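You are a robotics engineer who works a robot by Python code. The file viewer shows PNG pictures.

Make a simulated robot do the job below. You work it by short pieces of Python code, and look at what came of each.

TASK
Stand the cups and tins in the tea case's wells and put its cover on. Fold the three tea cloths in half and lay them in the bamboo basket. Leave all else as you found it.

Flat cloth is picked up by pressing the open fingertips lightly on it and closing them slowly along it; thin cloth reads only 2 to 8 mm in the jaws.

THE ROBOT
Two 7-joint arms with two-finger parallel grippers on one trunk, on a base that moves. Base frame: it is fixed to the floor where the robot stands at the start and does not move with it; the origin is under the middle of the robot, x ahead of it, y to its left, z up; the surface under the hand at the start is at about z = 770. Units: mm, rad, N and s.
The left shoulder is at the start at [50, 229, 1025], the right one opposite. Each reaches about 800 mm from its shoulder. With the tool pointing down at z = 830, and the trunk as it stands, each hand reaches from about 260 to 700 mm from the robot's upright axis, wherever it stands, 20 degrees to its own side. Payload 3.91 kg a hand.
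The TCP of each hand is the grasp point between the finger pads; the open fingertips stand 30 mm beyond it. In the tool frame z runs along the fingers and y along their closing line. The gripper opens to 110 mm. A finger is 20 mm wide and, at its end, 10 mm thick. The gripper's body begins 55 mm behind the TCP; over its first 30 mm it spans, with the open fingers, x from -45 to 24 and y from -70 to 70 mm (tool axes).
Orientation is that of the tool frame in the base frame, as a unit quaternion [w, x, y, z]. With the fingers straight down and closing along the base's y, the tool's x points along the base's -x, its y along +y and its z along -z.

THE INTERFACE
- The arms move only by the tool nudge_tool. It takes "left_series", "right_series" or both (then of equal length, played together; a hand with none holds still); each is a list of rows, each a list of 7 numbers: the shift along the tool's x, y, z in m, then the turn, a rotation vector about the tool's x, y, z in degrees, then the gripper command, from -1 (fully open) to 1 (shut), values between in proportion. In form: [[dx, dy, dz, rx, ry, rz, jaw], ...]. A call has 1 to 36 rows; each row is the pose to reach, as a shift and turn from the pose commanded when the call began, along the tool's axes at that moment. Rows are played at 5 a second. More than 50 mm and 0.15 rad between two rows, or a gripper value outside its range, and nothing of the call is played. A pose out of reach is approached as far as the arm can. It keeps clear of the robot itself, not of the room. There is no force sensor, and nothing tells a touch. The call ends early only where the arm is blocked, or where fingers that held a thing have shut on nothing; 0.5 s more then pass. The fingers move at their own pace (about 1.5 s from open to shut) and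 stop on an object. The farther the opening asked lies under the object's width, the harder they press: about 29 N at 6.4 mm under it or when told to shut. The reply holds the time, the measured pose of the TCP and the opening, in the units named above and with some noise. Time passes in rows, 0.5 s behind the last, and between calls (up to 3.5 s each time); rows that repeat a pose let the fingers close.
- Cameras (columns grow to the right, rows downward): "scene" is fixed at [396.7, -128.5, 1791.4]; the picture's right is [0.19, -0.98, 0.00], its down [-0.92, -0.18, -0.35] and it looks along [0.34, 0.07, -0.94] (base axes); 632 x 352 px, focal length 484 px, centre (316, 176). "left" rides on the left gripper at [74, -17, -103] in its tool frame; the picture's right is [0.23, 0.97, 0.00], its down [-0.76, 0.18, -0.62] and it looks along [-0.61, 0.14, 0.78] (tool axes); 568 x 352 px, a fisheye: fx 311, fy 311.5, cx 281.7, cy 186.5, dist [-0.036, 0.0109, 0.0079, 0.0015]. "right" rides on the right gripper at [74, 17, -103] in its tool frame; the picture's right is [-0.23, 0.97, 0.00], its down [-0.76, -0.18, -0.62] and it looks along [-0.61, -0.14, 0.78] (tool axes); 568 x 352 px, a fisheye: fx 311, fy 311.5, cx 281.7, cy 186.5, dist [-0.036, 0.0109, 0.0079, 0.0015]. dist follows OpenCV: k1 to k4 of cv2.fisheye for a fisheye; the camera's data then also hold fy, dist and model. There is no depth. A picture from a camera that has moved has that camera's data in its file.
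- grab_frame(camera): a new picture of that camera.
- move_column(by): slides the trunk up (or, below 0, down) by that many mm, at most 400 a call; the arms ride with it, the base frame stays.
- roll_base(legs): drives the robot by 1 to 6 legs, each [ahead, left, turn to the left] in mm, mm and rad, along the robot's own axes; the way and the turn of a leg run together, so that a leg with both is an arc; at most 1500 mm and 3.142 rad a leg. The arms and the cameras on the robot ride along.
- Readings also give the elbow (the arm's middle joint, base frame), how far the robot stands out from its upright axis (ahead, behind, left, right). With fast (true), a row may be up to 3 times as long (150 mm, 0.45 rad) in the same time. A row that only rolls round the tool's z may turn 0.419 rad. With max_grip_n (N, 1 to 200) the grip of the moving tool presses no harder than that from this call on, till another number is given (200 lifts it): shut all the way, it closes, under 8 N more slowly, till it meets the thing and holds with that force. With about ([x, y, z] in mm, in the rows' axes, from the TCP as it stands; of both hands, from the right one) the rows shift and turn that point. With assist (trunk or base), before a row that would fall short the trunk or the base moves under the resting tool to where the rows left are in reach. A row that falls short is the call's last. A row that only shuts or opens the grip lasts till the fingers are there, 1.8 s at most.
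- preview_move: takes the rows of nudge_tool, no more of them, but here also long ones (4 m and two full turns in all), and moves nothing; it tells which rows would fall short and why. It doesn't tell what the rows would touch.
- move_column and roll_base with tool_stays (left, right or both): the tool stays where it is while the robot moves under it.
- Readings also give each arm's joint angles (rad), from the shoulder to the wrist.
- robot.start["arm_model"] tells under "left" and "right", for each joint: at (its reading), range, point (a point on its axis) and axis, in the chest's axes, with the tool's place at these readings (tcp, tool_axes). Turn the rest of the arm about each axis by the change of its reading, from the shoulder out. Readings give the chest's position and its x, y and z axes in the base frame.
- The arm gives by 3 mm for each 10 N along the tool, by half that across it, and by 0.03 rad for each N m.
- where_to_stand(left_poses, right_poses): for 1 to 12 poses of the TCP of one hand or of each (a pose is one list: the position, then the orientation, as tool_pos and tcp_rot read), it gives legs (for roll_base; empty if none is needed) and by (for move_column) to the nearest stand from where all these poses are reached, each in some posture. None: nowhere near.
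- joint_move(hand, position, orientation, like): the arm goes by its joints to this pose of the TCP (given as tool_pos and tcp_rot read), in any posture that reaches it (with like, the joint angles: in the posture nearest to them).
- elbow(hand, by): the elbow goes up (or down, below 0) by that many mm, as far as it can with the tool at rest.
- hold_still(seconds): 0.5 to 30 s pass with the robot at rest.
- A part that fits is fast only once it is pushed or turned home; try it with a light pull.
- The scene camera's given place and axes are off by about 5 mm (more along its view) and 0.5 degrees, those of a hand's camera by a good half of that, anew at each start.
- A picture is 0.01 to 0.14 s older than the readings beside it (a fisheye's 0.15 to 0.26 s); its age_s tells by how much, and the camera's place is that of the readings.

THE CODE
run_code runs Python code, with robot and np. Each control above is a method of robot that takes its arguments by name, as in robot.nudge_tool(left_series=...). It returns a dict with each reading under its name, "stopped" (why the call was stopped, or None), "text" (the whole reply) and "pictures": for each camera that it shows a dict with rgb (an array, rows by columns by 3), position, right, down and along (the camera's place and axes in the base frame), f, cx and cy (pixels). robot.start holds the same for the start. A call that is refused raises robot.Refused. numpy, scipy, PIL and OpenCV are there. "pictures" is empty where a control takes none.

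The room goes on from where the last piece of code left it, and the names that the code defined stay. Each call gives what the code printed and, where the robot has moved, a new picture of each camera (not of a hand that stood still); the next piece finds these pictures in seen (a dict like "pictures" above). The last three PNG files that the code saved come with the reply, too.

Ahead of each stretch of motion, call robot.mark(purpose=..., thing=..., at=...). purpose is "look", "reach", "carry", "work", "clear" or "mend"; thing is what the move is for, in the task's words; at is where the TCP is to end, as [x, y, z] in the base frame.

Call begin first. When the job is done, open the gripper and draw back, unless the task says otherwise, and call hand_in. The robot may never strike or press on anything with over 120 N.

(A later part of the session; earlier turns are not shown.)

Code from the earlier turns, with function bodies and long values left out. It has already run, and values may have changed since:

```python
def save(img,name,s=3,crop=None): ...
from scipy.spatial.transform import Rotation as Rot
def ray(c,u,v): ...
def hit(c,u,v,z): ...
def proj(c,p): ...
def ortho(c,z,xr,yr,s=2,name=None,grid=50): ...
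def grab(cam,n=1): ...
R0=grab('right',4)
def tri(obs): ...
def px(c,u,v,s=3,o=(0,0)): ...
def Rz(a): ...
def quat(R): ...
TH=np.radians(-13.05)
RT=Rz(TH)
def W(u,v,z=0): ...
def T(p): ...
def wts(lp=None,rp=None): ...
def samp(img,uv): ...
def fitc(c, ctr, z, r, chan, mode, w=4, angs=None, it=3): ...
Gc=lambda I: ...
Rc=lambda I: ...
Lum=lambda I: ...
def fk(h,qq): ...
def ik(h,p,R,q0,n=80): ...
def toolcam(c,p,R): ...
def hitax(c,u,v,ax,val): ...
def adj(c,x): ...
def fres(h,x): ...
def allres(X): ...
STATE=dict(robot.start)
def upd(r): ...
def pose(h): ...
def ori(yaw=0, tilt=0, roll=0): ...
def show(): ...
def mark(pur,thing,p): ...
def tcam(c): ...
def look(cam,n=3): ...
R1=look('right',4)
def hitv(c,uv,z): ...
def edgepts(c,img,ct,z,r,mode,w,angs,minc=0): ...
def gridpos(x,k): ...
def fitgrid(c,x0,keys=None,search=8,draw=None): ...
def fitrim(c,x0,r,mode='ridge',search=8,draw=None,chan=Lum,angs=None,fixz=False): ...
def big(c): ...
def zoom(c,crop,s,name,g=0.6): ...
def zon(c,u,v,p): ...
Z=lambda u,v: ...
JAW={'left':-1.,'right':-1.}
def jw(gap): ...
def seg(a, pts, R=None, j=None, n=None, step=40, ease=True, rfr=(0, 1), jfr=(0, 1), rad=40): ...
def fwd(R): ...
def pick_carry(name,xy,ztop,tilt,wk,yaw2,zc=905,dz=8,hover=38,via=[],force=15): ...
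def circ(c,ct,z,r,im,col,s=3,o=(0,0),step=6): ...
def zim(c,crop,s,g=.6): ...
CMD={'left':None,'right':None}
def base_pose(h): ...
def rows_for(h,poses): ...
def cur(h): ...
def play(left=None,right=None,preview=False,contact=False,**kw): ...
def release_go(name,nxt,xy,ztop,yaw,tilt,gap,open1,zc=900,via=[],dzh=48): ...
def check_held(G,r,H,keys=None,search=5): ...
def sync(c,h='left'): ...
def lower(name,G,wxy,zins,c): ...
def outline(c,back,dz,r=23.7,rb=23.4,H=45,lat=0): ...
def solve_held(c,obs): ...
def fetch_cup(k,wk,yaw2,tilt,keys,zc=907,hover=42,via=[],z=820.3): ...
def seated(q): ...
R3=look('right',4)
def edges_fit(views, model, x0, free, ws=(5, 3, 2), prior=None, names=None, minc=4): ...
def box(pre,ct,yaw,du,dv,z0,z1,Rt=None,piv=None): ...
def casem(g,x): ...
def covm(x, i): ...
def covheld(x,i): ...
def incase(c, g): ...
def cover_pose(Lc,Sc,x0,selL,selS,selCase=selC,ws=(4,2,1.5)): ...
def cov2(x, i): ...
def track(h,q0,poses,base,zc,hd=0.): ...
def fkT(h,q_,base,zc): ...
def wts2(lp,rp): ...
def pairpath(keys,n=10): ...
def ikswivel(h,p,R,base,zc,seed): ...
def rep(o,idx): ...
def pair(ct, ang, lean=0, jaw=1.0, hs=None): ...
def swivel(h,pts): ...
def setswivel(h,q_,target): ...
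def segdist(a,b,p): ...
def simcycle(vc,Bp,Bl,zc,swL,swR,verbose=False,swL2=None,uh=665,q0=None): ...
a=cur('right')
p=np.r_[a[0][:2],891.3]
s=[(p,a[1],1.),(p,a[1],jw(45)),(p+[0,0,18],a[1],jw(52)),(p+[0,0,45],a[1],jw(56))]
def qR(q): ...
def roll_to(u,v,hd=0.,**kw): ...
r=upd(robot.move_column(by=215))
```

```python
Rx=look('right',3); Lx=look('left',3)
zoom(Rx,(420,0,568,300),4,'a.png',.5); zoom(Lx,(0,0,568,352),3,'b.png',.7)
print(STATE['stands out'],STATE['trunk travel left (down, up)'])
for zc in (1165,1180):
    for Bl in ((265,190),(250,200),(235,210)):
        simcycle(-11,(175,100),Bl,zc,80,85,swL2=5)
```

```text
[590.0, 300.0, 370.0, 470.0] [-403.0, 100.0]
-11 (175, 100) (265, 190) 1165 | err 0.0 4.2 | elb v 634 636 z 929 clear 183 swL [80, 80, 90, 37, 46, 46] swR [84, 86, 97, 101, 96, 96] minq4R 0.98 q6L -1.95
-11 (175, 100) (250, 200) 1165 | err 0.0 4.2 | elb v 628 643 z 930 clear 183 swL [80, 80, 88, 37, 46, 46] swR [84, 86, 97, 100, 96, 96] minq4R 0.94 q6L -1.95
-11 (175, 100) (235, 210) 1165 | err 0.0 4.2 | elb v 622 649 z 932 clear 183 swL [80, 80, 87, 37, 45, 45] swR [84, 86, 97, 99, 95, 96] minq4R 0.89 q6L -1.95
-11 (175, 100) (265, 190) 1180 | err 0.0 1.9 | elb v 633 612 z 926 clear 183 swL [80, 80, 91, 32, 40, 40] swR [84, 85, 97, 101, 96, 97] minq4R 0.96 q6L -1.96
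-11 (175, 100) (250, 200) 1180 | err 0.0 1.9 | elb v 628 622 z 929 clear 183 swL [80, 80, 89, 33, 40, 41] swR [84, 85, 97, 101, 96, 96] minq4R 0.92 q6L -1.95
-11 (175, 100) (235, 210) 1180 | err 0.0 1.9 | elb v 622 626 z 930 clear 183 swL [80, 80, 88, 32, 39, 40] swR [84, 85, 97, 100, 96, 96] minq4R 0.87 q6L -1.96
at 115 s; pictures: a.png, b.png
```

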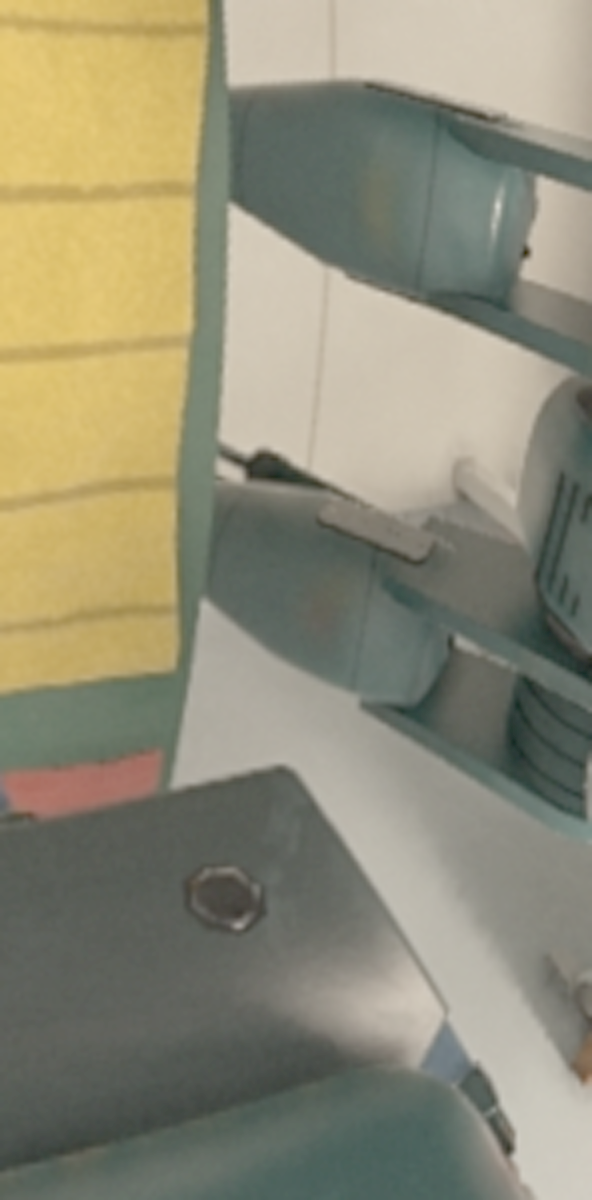

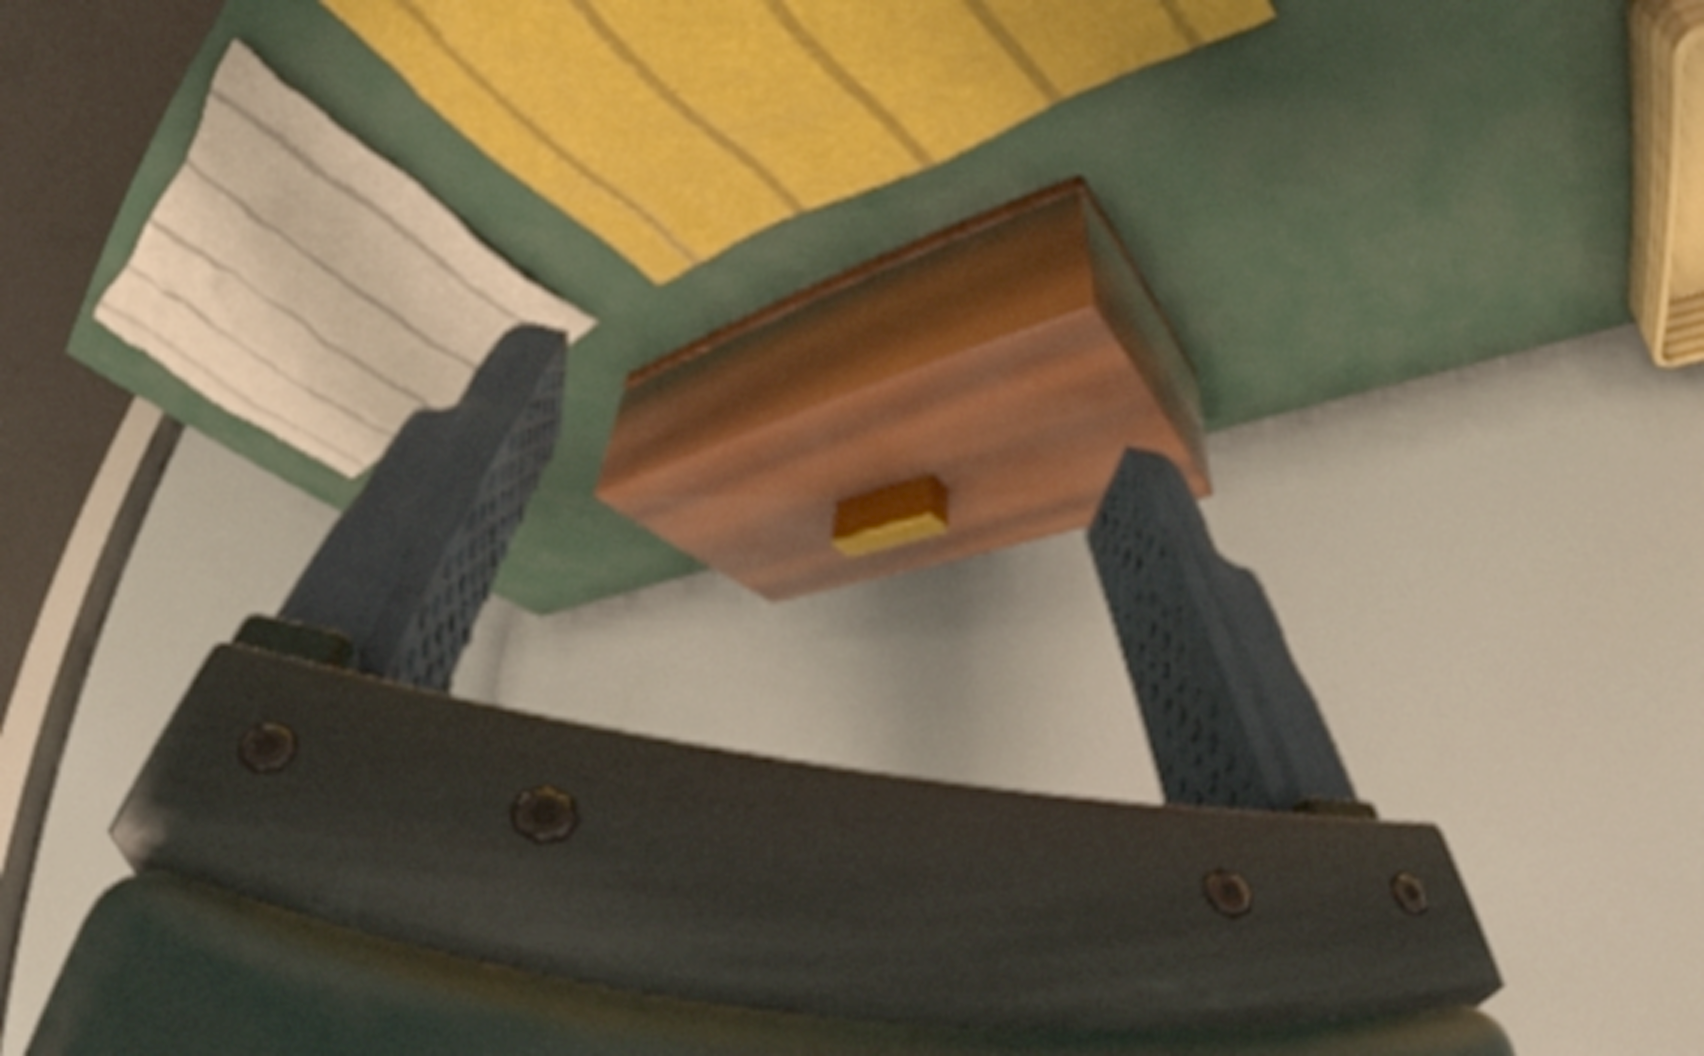

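```python
def az2(obs):
    A=np.zeros((2,2));b=np.zeros(2)
    for c,u,v in obs:
        d=ray(c,u,v)[:2]; d/=np.linalg.norm(d); M=np.eye(2)-np.outer(d,d); A+=M; b+=M@c['position'][:2]
    p=np.linalg.solve(A,b); return p,[round(float(np.cross(np.r_[p-c['position'][:2],0],np.r_[ray(c,u,v)[:2]/np.linalg.norm(ray(c,u,v)[:2]),0])[2]),1) for c,u,v in obs]
R0t=tcam(R0)
print('bar, wall side',az2([px(R0t,35,322),px(R1,75,62),px(Lx,100,580),px(Lx,30,820)]))
print('bar, front side',az2([px(R0t,35,283),px(R1,75,22),px(Lx,80,575)]))
print('strip front',az2([px(R0t,25,207),px(Lx,45,570)]))
for uv in ((497,640),(490,700)): print('corner',hitax(*px(Lx,*uv),0,936))
print('table right end',hit(*px(Lx,67,350),775),hit(*px(Lx,545,613),775))
zoom(Lx,(0,0,220,260),5,'a.png',.5)
```

```text
bar, wall side (array([ 533.2, -702.6]), [16.9, 11.7, -15.7, -12.0])
bar, front side (array([ 518.5, -701.5]), [13.1, 7.6, -20.1])
strip front (array([ 467.2, -518.2]), [0.0, -0.0])
corner [ 936.  -710.6  790.6]
corner [ 936.  -695.2  860.1]
table right end [ 402.6 -629.6  775. ] [ 933.8 -622.6  775. ]
at 115 s; pictures: a.png
```

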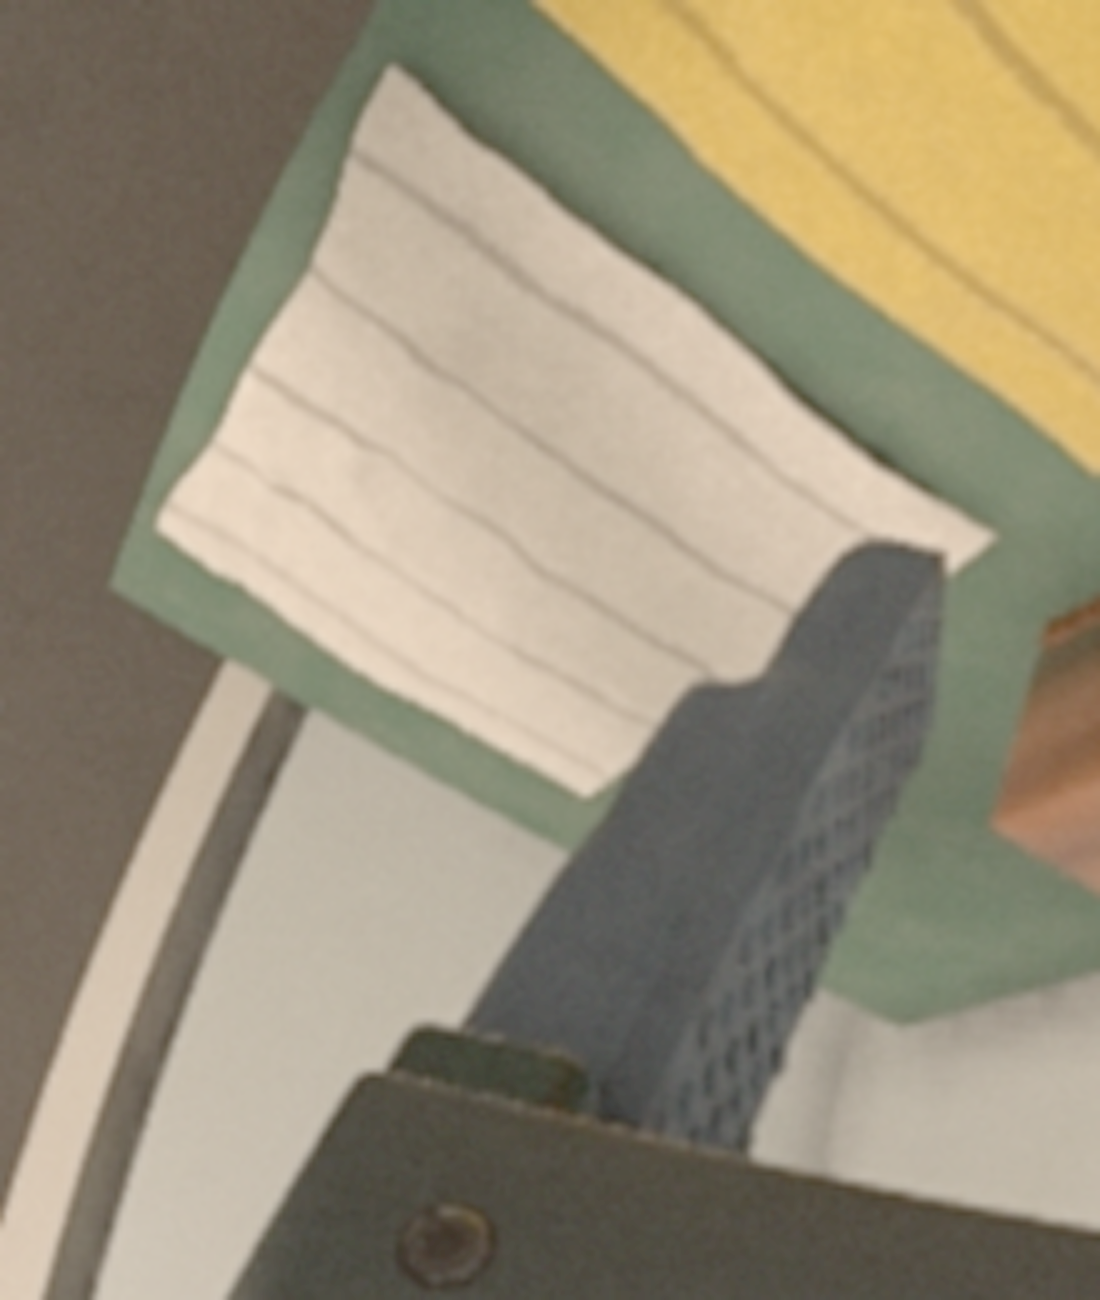

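```python
def plane(c,pts,s=3,o=(0,0)):
    D=np.array([ray(*px(c,u,v,s,o)) for u,v in pts]); n=np.linalg.svd(D)[2][-1]; return n,n@c['position']
def line3(pl):
    N=np.array([p[0] for p in pl]); d=np.linalg.svd(N)[2][-1]; p=np.linalg.lstsq(np.vstack([N,d]),np.r_[[p[1] for p in pl],d@[500,-700,770]],rcond=None)[0]; return p,np.round(d,3).tolist(),N@p-[q[1] for q in pl]
a=plane(Lx,[(308,712),(205,920),(140,1120),(92,1295)],5); b=plane(R1,[(152,38),(75,63),(0,90)]); c_=plane(R0t,[(74,296),(35,322),(0,349)])
print('wall side',line3([a,b]),line3([a,c_]),line3([a,b,c_]))
for nm,pl in (('Lx',a),('R1',b),('R0',c_)): print(nm,np.round(pl[0],3).tolist(),pl[1])
zoom(R0t,(0,0,110,200),6,'a.png',.5); zoom(R1,(0,0,130,120),8,'b.png',.5); zoom(R3,(0,0,220,260),5,'c.png',.6)
```

```text
wall side (array([ 535.3, -740.7,  771.2]), [-0.006, 0.024, 1.0], array([ 0., -0.])) (array([ 525.2, -606. ,  781.1]), [0.005, -0.119, 0.993], array([-0.,  0.])) (array([ 542.3, -699.1,  770.7]), [-0.013, -0.02, 1.0], array([-10.1,  -3.7,  -6.7]))
Lx [-0.997, -0.075, -0.004] -481.72836484151384
R1 [0.968, -0.251, 0.012] 713.009195389301
R0 [0.969, 0.248, 0.025] 378.11563088095716
at 115 s; pictures: a.png, b.png, c.png
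```

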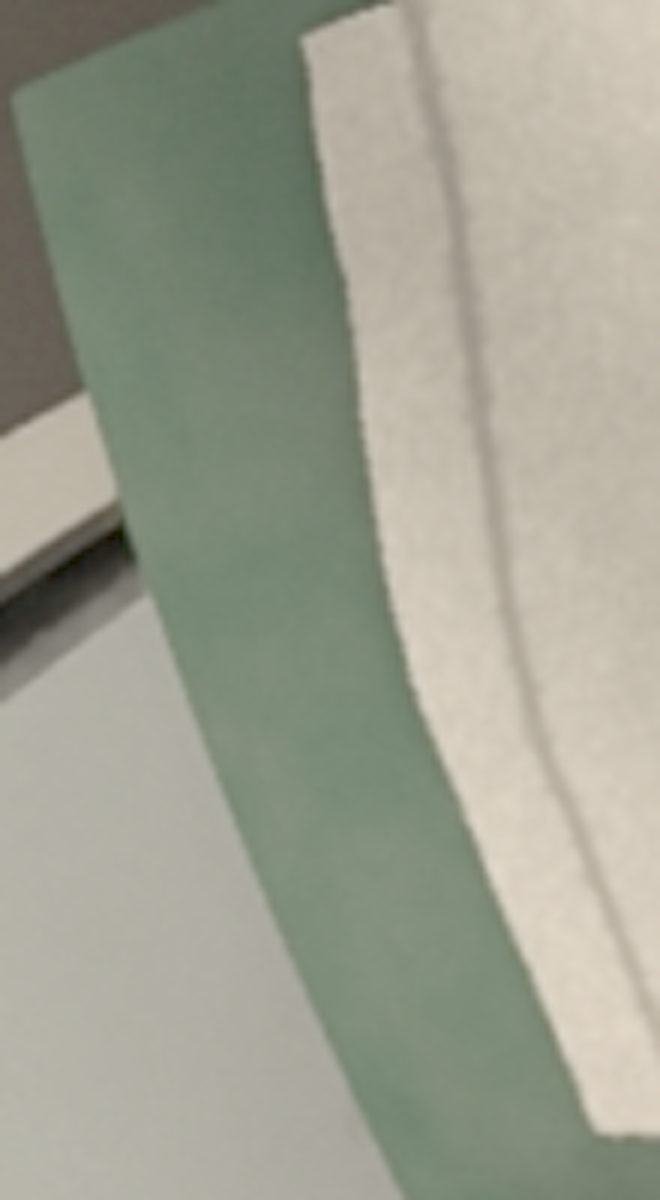

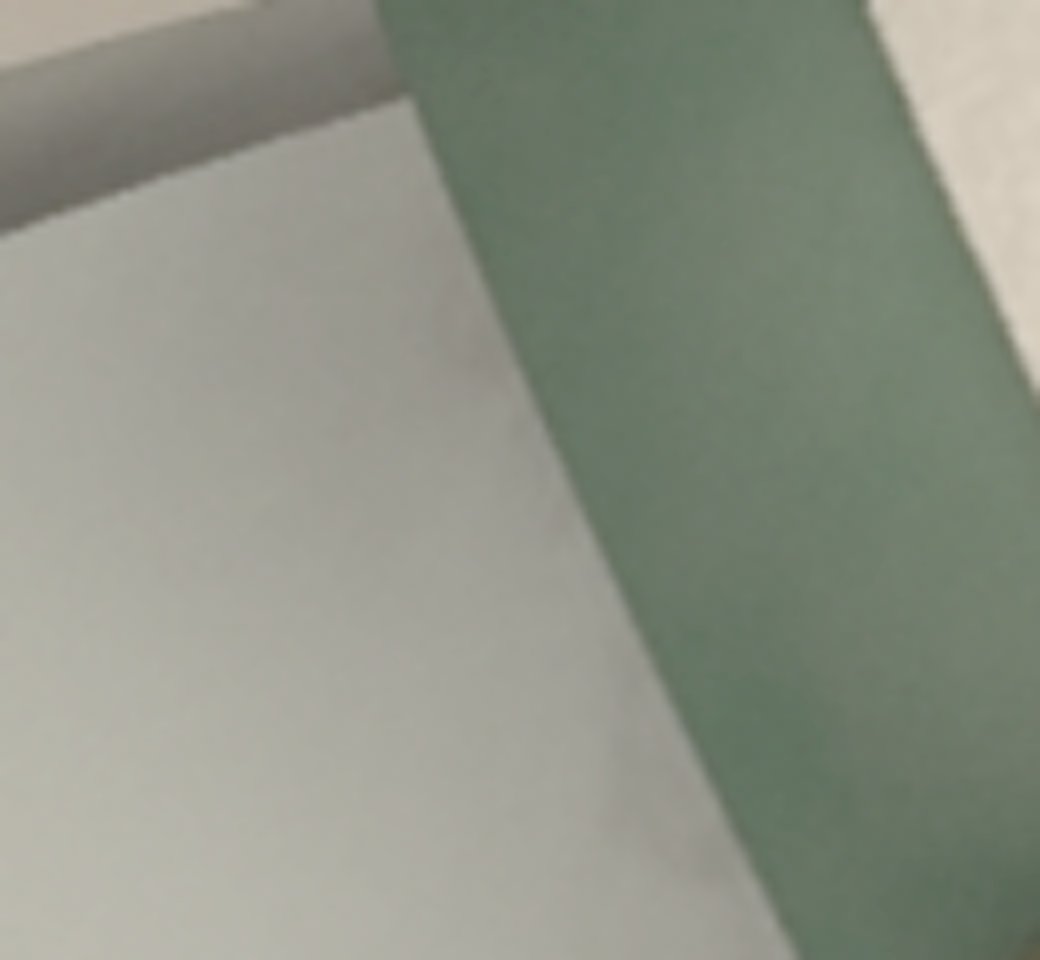

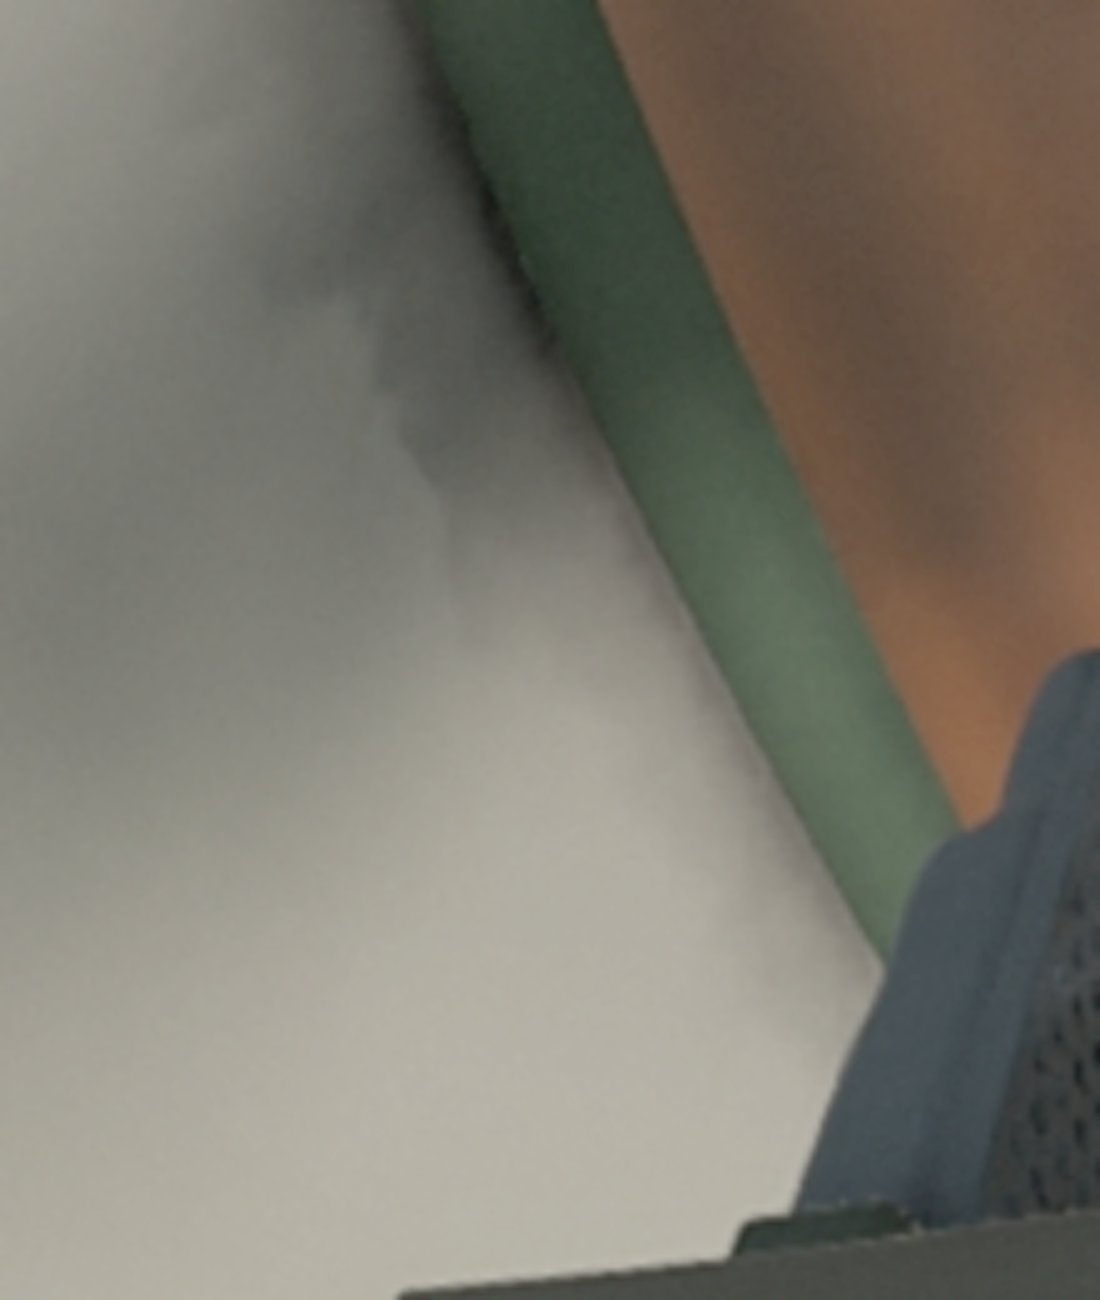

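```python
ZC=1182.6; BL=(248,190)
def simcycle(vc,Bp,swL,swR,verbose=False,swL2=None,q0=None,Bl=None,rel=(425,170),lean=40,zl=900):
    zc=ZC; Bl=Bl or BL
    p0=pair((553,vc,776),0,0); o=np.array([*Bp,zc]); qs={}
    for h,seed,sw in (('left',[.7,.3,-.8,1.5,.8,-1.3,.5],swL),('right',[1.2,.1,-1.5,1.3,1.4,-1.3,1],swR)):
        q_,e,_=ik(h,p0[h][0]-o,p0[h][1],seed if q0 is None else q0[h],300); qs[h]=setswivel(h,q_,sw) if q0 is None else q_
    k1=[(553,vc,776,0,0),(553,vc,zl,0,0),(Bp[0]+rel[0],Bp[1]+rel[1],940,90,lean)]
    k2=[(Bl[0]+rel[0],Bl[1]+rel[1],940,90,lean),(715,400,968,90,42),(885,448,965,90,42),(885,448,925,90,42),(755,448,797,90,27),(745,440,870,90,30)]
    res={}
    for h in qs:
        o1=track(h,qs[h],[p0[h]]+pairpath(k1)[h=='right'],Bp,zc); q_=o1[-1][0]
        if h=='left' and swL2 is not None: q_=setswivel(h,q_,swL2)
        o2=track(h,q_,pairpath(k2,6)[h=='right'],Bl,zc); res[h]=o1+o2
    L,Rr=res['left'],res['right']
    cl=min(min(segdist(a[2][3],a[2][5],b[2][5]),segdist(b[2][3],b[2][5],a[2][5])) for a,b in zip(L,Rr))
    print(vc,Bp,'| err %.1f %.1f'%(max(x[1] for x in L),max(x[1] for x in Rr)),'| elb v %.0f %.0f'%(max(x[2][3][1] for x in L[:21]),max(x[2][3][1] for x in L[21:])),'R %.0f'%min(x[2][3][1] for x in Rr),'z %.0f'%(min(x[2][3][2] for x in L)),'clear %.0f'%cl,'swL',[round(swivel('left',L[i][2])) for i in (0,10,20,32,44,50)],'swR',[round(swivel('right',Rr[i][2])) for i in (0,10,20,32,44,50)],'q4R %.2f'%min(x[0][3] for x in Rr),'q6L %.2f'%min(x[0][5] for x in L))
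    if verbose:
        for h in res: print(h); rep(res[h],[0,10,15,20,21,26,32,38,44,50])
    return res
r_=simcycle(-11,(176,98),80,85,True,swL2=15)
for sw in (40,48,55):
    for Bp in ((176,170),(215,170),(248,190)): simcycle(360,Bp,sw,100,swL2=15)
for sw in (30,45,60): simcycle(-383,(165,-250),80,sw,swL2=15)
```

```text
-11 (176, 98) | err 0.0 0.0 | elb v 605 523 R -306 z 887 clear 183 swL [80, 80, 85, 15, 20, 20] swR [85, 85, 105, 104, 99, 101] q4R 0.85 q6L -1.84
left
   0 [1.17, -0.15, -1.66, 1.05, 1.06, -1.31, 1.3] e0.0 elbow [ 505.   260.5 1063.1] wrist [612.9 -11.1 992.7]
   10 [1.37, -0.1, -1.53, 1.25, 1.19, -1.53, 1.35] e0.0 elbow [ 526.6  276.8 1122. ] wrist [ 612.9  -11.1 1116.7]
   15 [1.24, 0.68, -1.38, 2.01, 1.0, -1.44, 2.12] e0.0 elbow [ 467.1  506.  1102.9] wrist [ 566.9  223.2 1123.6]
   20 [1.03, 1.17, -1.33, 2.44, 0.53, -1.52, 2.9] e0.0 elbow [ 346.9  605.4 1116.4] wrist [ 461.8  327.8 1106. ]
   21 [0.11, 0.26, -0.08, 2.42, -0.0, -1.84, 1.78] e0.0 elbow [351.2 496.6 886.5] wrist [ 539.8  426.5 1109.9]
   26 [0.23, 0.3, 0.02, 2.32, 0.1, -1.82, 1.72] e0.0 elbow [384.1 510.1 898.3] wrist [ 570.1  459.8 1129.1]
   32 [0.64, 0.31, -0.03, 1.6, 0.13, -1.5, 1.62] e0.0 elbow [491.1 512.2 957.7] wrist [ 740.1  507.8 1126.1]
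   38 [0.57, 0.3, -0.03, 1.56, 0.12, -1.4, 1.63] e0.0 elbow [475.2 509.4 943.9] wrist [ 740.1  507.8 1086.1]
   44 [0.18, 0.32, 0.01, 1.77, 0.14, -1.49, 1.64] e0.0 elbow [371.  517.2 897. ] wrist [656.7 507.8 990.1]
   50 [0.22, 0.34, 0.04, 1.97, 0.16, -1.67, 1.65] e0.0 elbow [380.8 522.8 901.7] wrist [ 636.7  499.8 1057.7]
right
   0 [1.12, 0.64, -1.91, 2.27, 0.71, -1.41, 1.79] e0.0 elbow [ 456.7 -300.7 1062.3] wrist [416.7 -11.  992.7]
   10 [1.35, 0.66, -1.67, 2.49, 1.11, -1.61, 1.83] e0.0 elbow [ 476.1 -305.6 1123.9] wrist [ 416.7  -11.  1116.7]
   15 [1.54, 0.27, -1.77, 2.24, 1.13, -1.69, 1.17] e0.0 elbow [ 529.6 -195.  1168. ] wrist [ 428.3   84.6 1123.6]
   20 [1.67, 0.1, -1.91, 2.01, 0.79, -1.36, 0.48] e0.0 elbow [ 535.6 -141.9 1206.4] wrist [ 461.8  131.8 1106. ]
   21 [1.67, 0.08, -1.9, 1.98, 0.8, -1.35, 0.46] e0.0 elbow [ 607.5  -45.4 1208.5] wrist [ 539.8  230.4 1109.8]
   26 [1.7, 0.01, -1.85, 1.8, 0.86, -1.31, 0.36] e0.0 elbow [ 606.2  -21.5 1217.1] wrist [ 570.1  263.8 1129. ]
   32 [1.58, -0.24, -1.83, 0.9, 1.06, -0.96, -0.23] e0.0 elbow [ 594.2   54.5 1180.6] wrist [ 740.1  311.7 1126. ]
   38 [1.51, -0.26, -1.87, 0.85, 1.01, -0.9, -0.2] e0.0 elbow [ 591.2   60.6 1158.1] wrist [ 740.1  311.7 1086. ]
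   44 [1.34, -0.21, -1.95, 1.13, 0.97, -0.97, 0.03] e0.0 elbow [ 587.6   42.9 1105.7] wrist [656.7 311.7 990.1]
   50 [1.49, -0.13, -1.89, 1.37, 0.98, -1.1, 0.13] e0.0 elbow [ 601.3   20.2 1151.4] wrist [ 636.7  303.7 1057.7]
360 (176, 170) | err 0.0 0.0 | elb v 543 521 R -67 z 886 clear 114 swL [40, 40, 22, 15, 20, 19] swR [78, 78, 107, 106, 101, 103] q4R 0.85 q6L -1.99
360 (215, 170) | err 0.0 5.8 | elb v 571 522 R -74 z 886 clear 123 swL [41, 45, 29, 15, 20, 19] swR [72, 68, 102, 101, 96, 98] q4R 0.85 q6L -1.99
360 (248, 190) | err 0.0 1.0 | elb v 615 522 R -58 z 886 clear 138 swL [41, 49, 36, 15, 20, 20] swR [76, 62, 99, 98, 93, 95] q4R 0.85 q6L -1.99
360 (176, 170) | err 0.0 0.0 | elb v 573 522 R -67 z 886 clear 123 swL [48, 46, 31, 15, 20, 19] swR [78, 78, 107, 106, 101, 103] q4R 0.85 q6L -1.93
360 (215, 170) | err 0.0 5.8 | elb v 575 523 R -74 z 887 clear 133 swL [48, 46, 30, 15, 20, 20] swR [72, 68, 102, 101, 96, 98] q4R 0.85 q6L -1.98
360 (248, 190) | err 0.0 1.0 | elb v 615 522 R -58 z 886 clear 148 swL [48, 49, 36, 15, 20, 19] swR [76, 62, 99, 98, 93, 95] q4R 0.85 q6L -1.99
360 (176, 170) | err 0.0 0.0 | elb v 609 520 R -67 z 886 clear 131 swL [54, 52, 42, 15, 20, 19] swR [78, 78, 107, 106, 101, 103] q4R 0.85 q6L -1.87
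360 (215, 170) | err 0.0 5.8 | elb v 609 523 R -74 z 886 clear 140 swL [55, 52, 41, 15, 20, 20] swR [72, 68, 102, 101, 96, 98] q4R 0.85 q6L -1.91
360 (248, 190) | err 0.0 1.0 | elb v 635 522 R -58 z 886 clear 155 swL [55, 52, 43, 15, 20, 19] swR [76, 62, 99, 98, 93, 95] q4R 0.85 q6L -1.94
-383 (165, -250) | err 0.0 0.0 | elb v 258 522 R -659 z 886 clear 178 swL [80, 81, 85, 15, 20, 20] swR [31, 57, 87, 87, 82, 83] q4R 0.85 q6L -1.84
-383 (165, -250) | err 0.0 0.0 | elb v 258 522 R -659 z 886 clear 178 swL [80, 81, 85, 15, 20, 20] swR [45, 57, 87, 87, 82, 83] q4R 0.85 q6L -1.84
-383 (165, -250) | err 0.0 0.0 | elb v 258 522 R -675 z 886 clear 178 swL [80, 81, 85, 15, 20, 20] swR [60, 58, 87, 87, 82, 83] q4R 0.85 q6L -1.84
at 115 s; pictures: none, as the robot has not moved
```

```python
BP=(175.9,98.)
def jsim(h,q0,q1,n=8):
    for t in np.linspace(0,1,n+1):
        q_=np.array(q0)*(1-t)+np.array(q1)*t; p,R,pts=fkT(h,q_,BP,ZC); print('  %.2f'%t,'tcp',p,'z',R[:,2].round(2).tolist(),'elbow',pts[3])
o=np.array([*BP,ZC]); hov=pair((553,-11,890),0,0)
qRh,e,_=ik('right',hov['right'][0]+[0,-40,0]-o,hov['right'][1],[1.3,.65,-1.7,2.45,1.05,-1.6,1.8]); qRh=setswivel('right',qRh,85); print(qRh.round(2).tolist(),e)
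jsim('right',STATE['right_joint angles'],qRh)
qLh,e,_=ik('left',hov['left'][0]+[0,0,10]-o,hov['left'][1],[1.37,-.1,-1.53,1.25,1.19,-1.53,1.35]); qLh=setswivel('left',qLh,78); print(qLh.round(2).tolist(),e)
jsim('left',STATE['left_joint angles'],qLh)
```

```text
[1.34, 0.83, -1.71, 2.49, 1.07, -1.54, 1.7] 10.542910155538507
  0.00 tcp [ 708.5 -123.4 1094.8] z [0.0, -0.0, -1.0] elbow [ 462.  -295.2 1300.2]
  0.12 tcp [ 674.2 -274.4 1115.3] z [0.04, -0.21, -0.98] elbow [ 389.8 -349.9 1329.9]
  0.25 tcp [ 605.1 -379.3 1098.1] z [-0.01, -0.28, -0.96] elbow [ 316.5 -394.4 1320.2]
  0.38 tcp [ 539.8 -415.3 1039.6] z [-0.07, -0.23, -0.97] elbow [ 262.  -425.1 1275.8]
  0.50 tcp [ 505.4 -380.9  966.6] z [-0.1, -0.12, -0.99] elbow [ 241.3 -439.9 1211.6]
  0.62 tcp [ 500.  -294.8  913.3] z [-0.1, -0.02, -1.0] elbow [ 259.4 -437.9 1148.3]
  0.75 tcp [ 500.4 -188.9  895.5] z [-0.05, 0.04, -1.0] elbow [ 310.3 -420.  1105.9]
  0.88 tcp [486.2 -97.7 903.3] z [0.03, 0.04, -1.0] elbow [ 378.4 -388.1 1098.2]
  1.00 tcp [457.8 -47.6 916.4] z [0.16, -0.01, -0.99] elbow [ 444.3 -345.4 1129.2]
[1.34, -0.1, -1.49, 1.25, 1.16, -1.55, 1.34] 0.004913583750865056
  0.00 tcp [ 558.6   59.7 1043. ] z [0.29, -0.31, -0.91] elbow [ 521.4  419.6 1207.6]
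  0.12 tcp [ 502.9  -12.3 1056.3] z [-0.1, -0.6, -0.79] elbow [ 527.   402.2 1196.5]
  0.25 tcp [ 485.4  -75.2 1110.2] z [-0.29, -0.84, -0.46] elbow [ 531.2  384.5 1185. ]
  0.38 tcp [ 523.5 -119.1 1168.1] z [-0.17, -0.98, -0.1] elbow [ 533.9  366.6 1173.3]
  0.50 tcp [ 603.5 -136.2 1190.5] z [0.17, -0.98, 0.08] elbow [ 535.1  348.6 1161.4]
  0.62 tcp [ 687.1 -125.4 1156.8] z [0.54, -0.84, -0.03] elbow [ 534.8  330.5 1149.5]
  0.75 tcp [ 731.9  -93.5 1077.3] z [0.72, -0.59, -0.37] elbow [ 533.   312.4 1137.8]
  0.88 tcp [715.1 -51.8 987.8] z [0.58, -0.29, -0.76] elbow [ 529.7  294.3 1126.3]
  1.00 tcp [645.8 -11.  929.5] z [0.17, 0.0, -0.98] elbow [ 525.   276.4 1115.3]
at 115 s; pictures: none, as the robot has not moved
```

```python
pr=np.array([480.,-290,935]); Rr_=ori(0,10)
qRh,e,_=ik('right',pr-o,Rr_,[1.3,1.2,-1.7,2.3,1.05,-1.5,1.2]); qRh=setswivel('right',qRh,78); print(qRh.round(2).tolist(),e)
jsim('right',STATE['right_joint angles'],qRh,6)
def jmove(h,p,R,like):
    r=upd(robot.joint_move(hand=h,position=[float(x) for x in RT@p],orientation=quat(RT@R),like=[float(x) for x in like])); CMD[h]=None
    print(r['stopped']); return r
mark('reach','yellow tea cloth',pr)
try:
    jmove('right',pr,Rr_,qRh); show()
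except robot.Refused as ex: print('refused',ex)
```

```text
[2.42, 1.89, -2.53, 2.33, 1.22, -1.49, 0.54] 0.0025917920475551186
  0.00 tcp [ 708.5 -123.4 1094.8] z [0.0, -0.0, -1.0] elbow [ 462.  -295.2 1300.2]
  0.17 tcp [ 662.9 -315.3 1190.3] z [0.12, -0.41, -0.9] elbow [ 354.4 -328.2 1385.3]
  0.33 tcp [ 532.9 -469.5 1222.9] z [0.03, -0.54, -0.84] elbow [ 226.8 -360.3 1392.2]
  0.50 tcp [ 413.8 -530.6 1145.2] z [-0.05, -0.43, -0.9] elbow [ 128.8 -387.5 1328.5]
  0.67 tcp [ 386.4 -493.1 1023.6] z [-0.02, -0.23, -0.97] elbow [  93.3 -407.7 1231. ]
  0.83 tcp [ 431.1 -394.8  946.9] z [0.07, -0.06, -1.0] elbow [ 120.1 -420.8 1146.3]
  1.00 tcp [ 480. -290.  935.] z [0.17, 0.0, -0.98] elbow [ 180.6 -428.7 1106. ]
None
left [ 555.7   61.6 1042. ] yaw -47.9 z [0.282, -0.314, -0.907] gap 90.1 elbow [ 520.1  421.4 1205.8] q [1.65, 0.37, -1.54, 2.06, -1.82, 1.31, -2.24]
right [ 479.8 -290.2  935. ] yaw 0.2 z [0.171, -0.004, -0.985] gap 56.2 elbow [ 182.1 -432.1 1128.7] q [2.27, 1.83, -2.42, 2.31, 1.25, -1.42, 0.56]
base [175.5  97.9] -0.0 chest z 1182.9 t 121.9
at 122 s; pictures: scene, right
```

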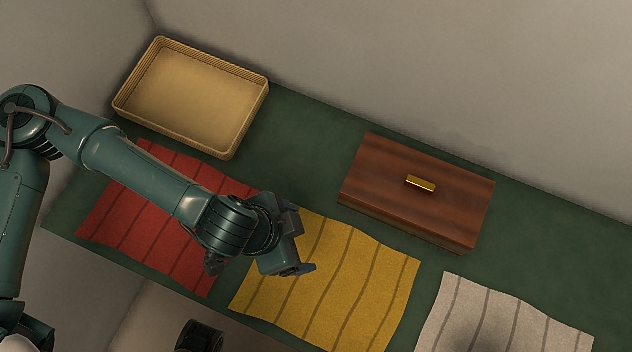

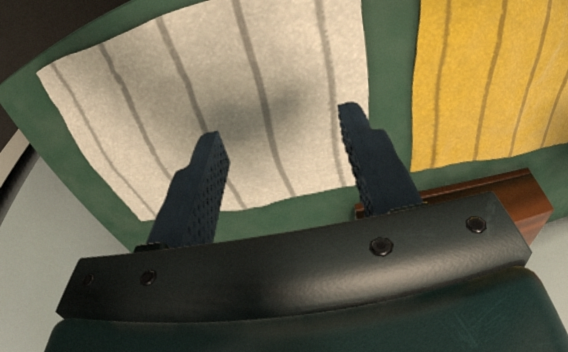

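```python
hv=pair((553,-11,825),0,0)
s=seg(cur('right'),[hv['right'][0]+[0,-30,30],hv['right'][0]],hv['right'][1],n=15); ot=track('right',STATE['right_joint angles'],s,BP,ZC); rep(ot,[0,4,7,10,14])
pl=hov['left'][0]+[-10,0,25]; qLh,e,_=ik('left',pl-o,hov['left'][1],qLh); print(qLh.round(2).tolist(),e)
mark('reach','yellow tea cloth',pl)
try:
    jmove('left',pl,hov['left'][1],qLh); show()
except robot.Refused as ex: print('refused',ex)
```

```text
0 [2.27, 1.82, -2.42, 2.33, 1.24, -1.42, 0.59] e0.0 elbow [ 185.7 -434.4 1129.4] wrist [ 446.8 -285.5 1121.4]
   4 [2.16, 1.48, -2.54, 2.48, 1.14, -1.21, 1.06] e0.0 elbow [ 267.8 -438.7 1191. ] wrist [ 437.  -205.4 1105.1]
   7 [2.01, 1.01, -2.52, 2.49, 1.06, -1.04, 1.55] e9.0 elbow [ 391.2 -387.2 1242. ] wrist [ 438.1 -133.5 1087.7]
   10 [1.83, 0.67, -2.36, 2.49, 0.98, -1.1, 1.95] e0.4 elbow [ 473.8 -311.2 1233.2] wrist [ 419.8  -61.3 1074.9]
   14 [1.66, 0.44, -2.28, 2.37, 0.94, -1.14, 2.1] e0.0 elbow [ 512.4 -250.3 1196.4] wrist [ 416.7  -11.  1041.7]
[1.36, -0.09, -1.48, 1.31, 1.17, -1.59, 1.37] 0.003695075072680686
None
left [635.8 -10.9 944.7] yaw -0.2 z [0.173, -0.005, -0.985] gap 90.1 elbow [ 524.4  279.6 1121. ] q [1.36, -0.09, -1.47, 1.29, 1.17, -1.58, 1.36]
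right [ 479.8 -290.5  934.9] yaw 0.2 z [0.171, -0.002, -0.985] gap 56.2 elbow [ 182.  -430.9 1125.9] q [2.3, 1.83, -2.44, 2.31, 1.24, -1.43, 0.56]
base [175.5  97.9] -0.0 chest z 1182.2 t 127.7
at 128 s; pictures: scene, left
```

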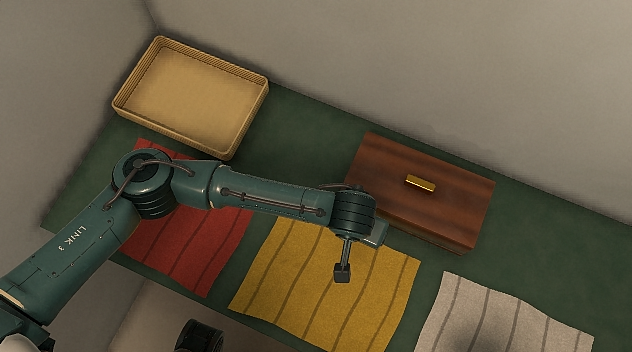

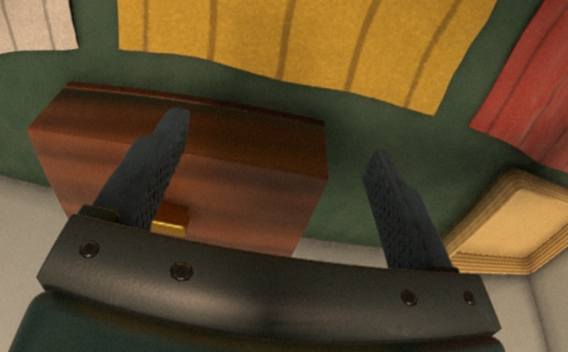

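```python
La=look('left',3); Ra=look('right',3)
ortho(La,776,(500,740),(-240,240),3.6,'a.png',grid=20); ortho(Ra,776,(370,740),(-600,0),2.8,'b.png',grid=20)
for via in ([(505,-220,860),(490,-80,850)],[(520,-200,880),(490,-70,860)]):
    s=seg(cur('right'),via+[hv['right'][0]],hv['right'][1],n=15); ot=track('right',STATE['right_joint angles'],s,BP,ZC); print(max(x[1] for x in ot),max(x[0][3] for x in ot),ot[-1][0].round(2).tolist(),swivel('right',ot[-1][2]))
    r_=simcycle(-11,BP,0,0,swL2=15,q0={'left':STATE['left_joint angles'],'right':ot[-1][0]},rel=(425,-20))
rep(r_['left'],[0,10,15,20,21,26,32,38,44,50]);rep(r_['right'],[0,10,15,20,21,26,32,38,44,50])
```

```text
0.02623902880619726 2.37356313283415 [1.58, 0.5, -2.2, 2.37, 0.93, -1.22, 2.04] 106.883401616397
-11 (175.9, 98.0) | err 11.5 0.0 | elb v 449 706 R -293 z 1023 clear 182 swL [77, 78, 63, 74, 86, 84] swR [107, 108, 125, 122, 118, 121] q4R 0.85 q6L -1.99
0.02263253199554714 2.373561749088621 [1.61, 0.49, -2.22, 2.37, 0.93, -1.2, 2.05] 108.54622849996156
-11 (175.9, 98.0) | err 11.5 0.0 | elb v 449 706 R -287 z 1023 clear 182 swL [77, 78, 63, 74, 86, 84] swR [108, 110, 127, 123, 120, 123] q4R 0.85 q6L -1.99
   0 [1.15, -0.15, -1.63, 1.05, 1.03, -1.33, 1.29] e0.0 elbow [ 502.5  261.  1057.5] wrist [612.8 -11.1 992.7]
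   10 [1.34, -0.1, -1.49, 1.25, 1.15, -1.55, 1.34] e0.0 elbow [ 524.8  276.4 1114.7] wrist [ 612.9  -11.1 1116.7]
   15 [1.22, 0.37, -1.37, 1.85, 0.93, -1.54, 2.22] e0.0 elbow [ 505.8  420.  1084.9] wrist [ 566.9  128.2 1123.6]
   20 [0.97, 0.42, -1.32, 2.2, 0.36, -1.99, 2.98] e11.5 elbow [ 469.4  435.5 1023. ] wrist [ 467.3  145.5 1102.1]
   21 [0.99, 0.53, -1.29, 2.27, 0.4, -1.98, 2.97] e0.0 elbow [ 532.3  559.  1034.1] wrist [ 539.8  268.1 1109.9]
   26 [0.93, 1.24, -1.08, 2.32, 0.62, -1.41, 2.71] e0.0 elbow [ 398.2  706.3 1119.7] wrist [ 570.   459.8 1129.1]
   32 [1.09, 0.93, -1.07, 1.6, 0.71, -1.19, 2.3] e0.0 elbow [ 480.1  656.4 1098.9] wrist [ 740.1  507.8 1126.1]
   38 [1.03, 0.91, -1.1, 1.56, 0.66, -1.11, 2.34] e0.0 elbow [ 477.   653.4 1085. ] wrist [ 740.1  507.8 1086.1]
   44 [0.78, 1.06, -1.19, 1.77, 0.66, -1.13, 2.47] e0.0 elbow [ 422.7  679.6 1068.3] wrist [656.7 507.8 990.1]
   50 [0.85, 1.15, -1.13, 1.97, 0.71, -1.25, 2.51] e0.0 elbow [ 411.1  694.9 1095.3] wrist [ 636.7  499.8 1057.7]
   0 [1.49, 0.45, -2.29, 2.27, 0.8, -1.15, 2.08] e0.0 elbow [ 509.2 -253.  1145.3] wrist [416.7 -11.  992.7]
   10 [1.8, 0.54, -2.09, 2.48, 1.2, -1.24, 1.99] e0.0 elbow [ 495.8 -275.2 1236.4] wrist [ 416.7  -11.  1116.7]
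   15 [1.98, 0.47, -2.21, 2.46, 1.14, -1.26, 1.22] e0.0 elbow [ 491.1 -256.1 1285.1] wrist [ 428.2  -10.4 1123.6]
   20 [2.08, 0.57, -2.45, 2.4, 0.55, -0.97, 0.62] e0.0 elbow [ 467.  -287.3 1300.7] wrist [ 461.6  -58.2 1106. ]
   21 [2.05, 0.44, -2.36, 2.34, 0.64, -1.01, 0.65] e0.0 elbow [ 558.7 -157.3 1303.3] wrist [ 539.8   72.1 1109.8]
   26 [1.97, -0.11, -2.09, 1.8, 1.02, -1.06, 0.55] e0.0 elbow [ 583.5   12.6 1293.7] wrist [ 570.   263.7 1129. ]
   32 [1.72, -0.3, -2.1, 0.9, 1.32, -0.82, -0.16] e0.0 elbow [ 587.4   68.9 1216.2] wrist [ 740.1  311.7 1126. ]
   38 [1.64, -0.32, -2.15, 0.85, 1.27, -0.77, -0.12] e0.0 elbow [ 586.6   75.7 1191.6] wrist [ 740.1  311.7 1086. ]
   44 [1.51, -0.3, -2.22, 1.13, 1.21, -0.79, 0.15] e0.0 elbow [ 588.    68.3 1152.7] wrist [656.7 311.7 990.1]
   50 [1.71, -0.23, -2.15, 1.37, 1.2, -0.88, 0.26] e0.0 elbow [ 594.4   49.2 1211.9] wrist [ 636.7  303.8 1057.7]
at 128 s; pictures: a.png, b.png
```

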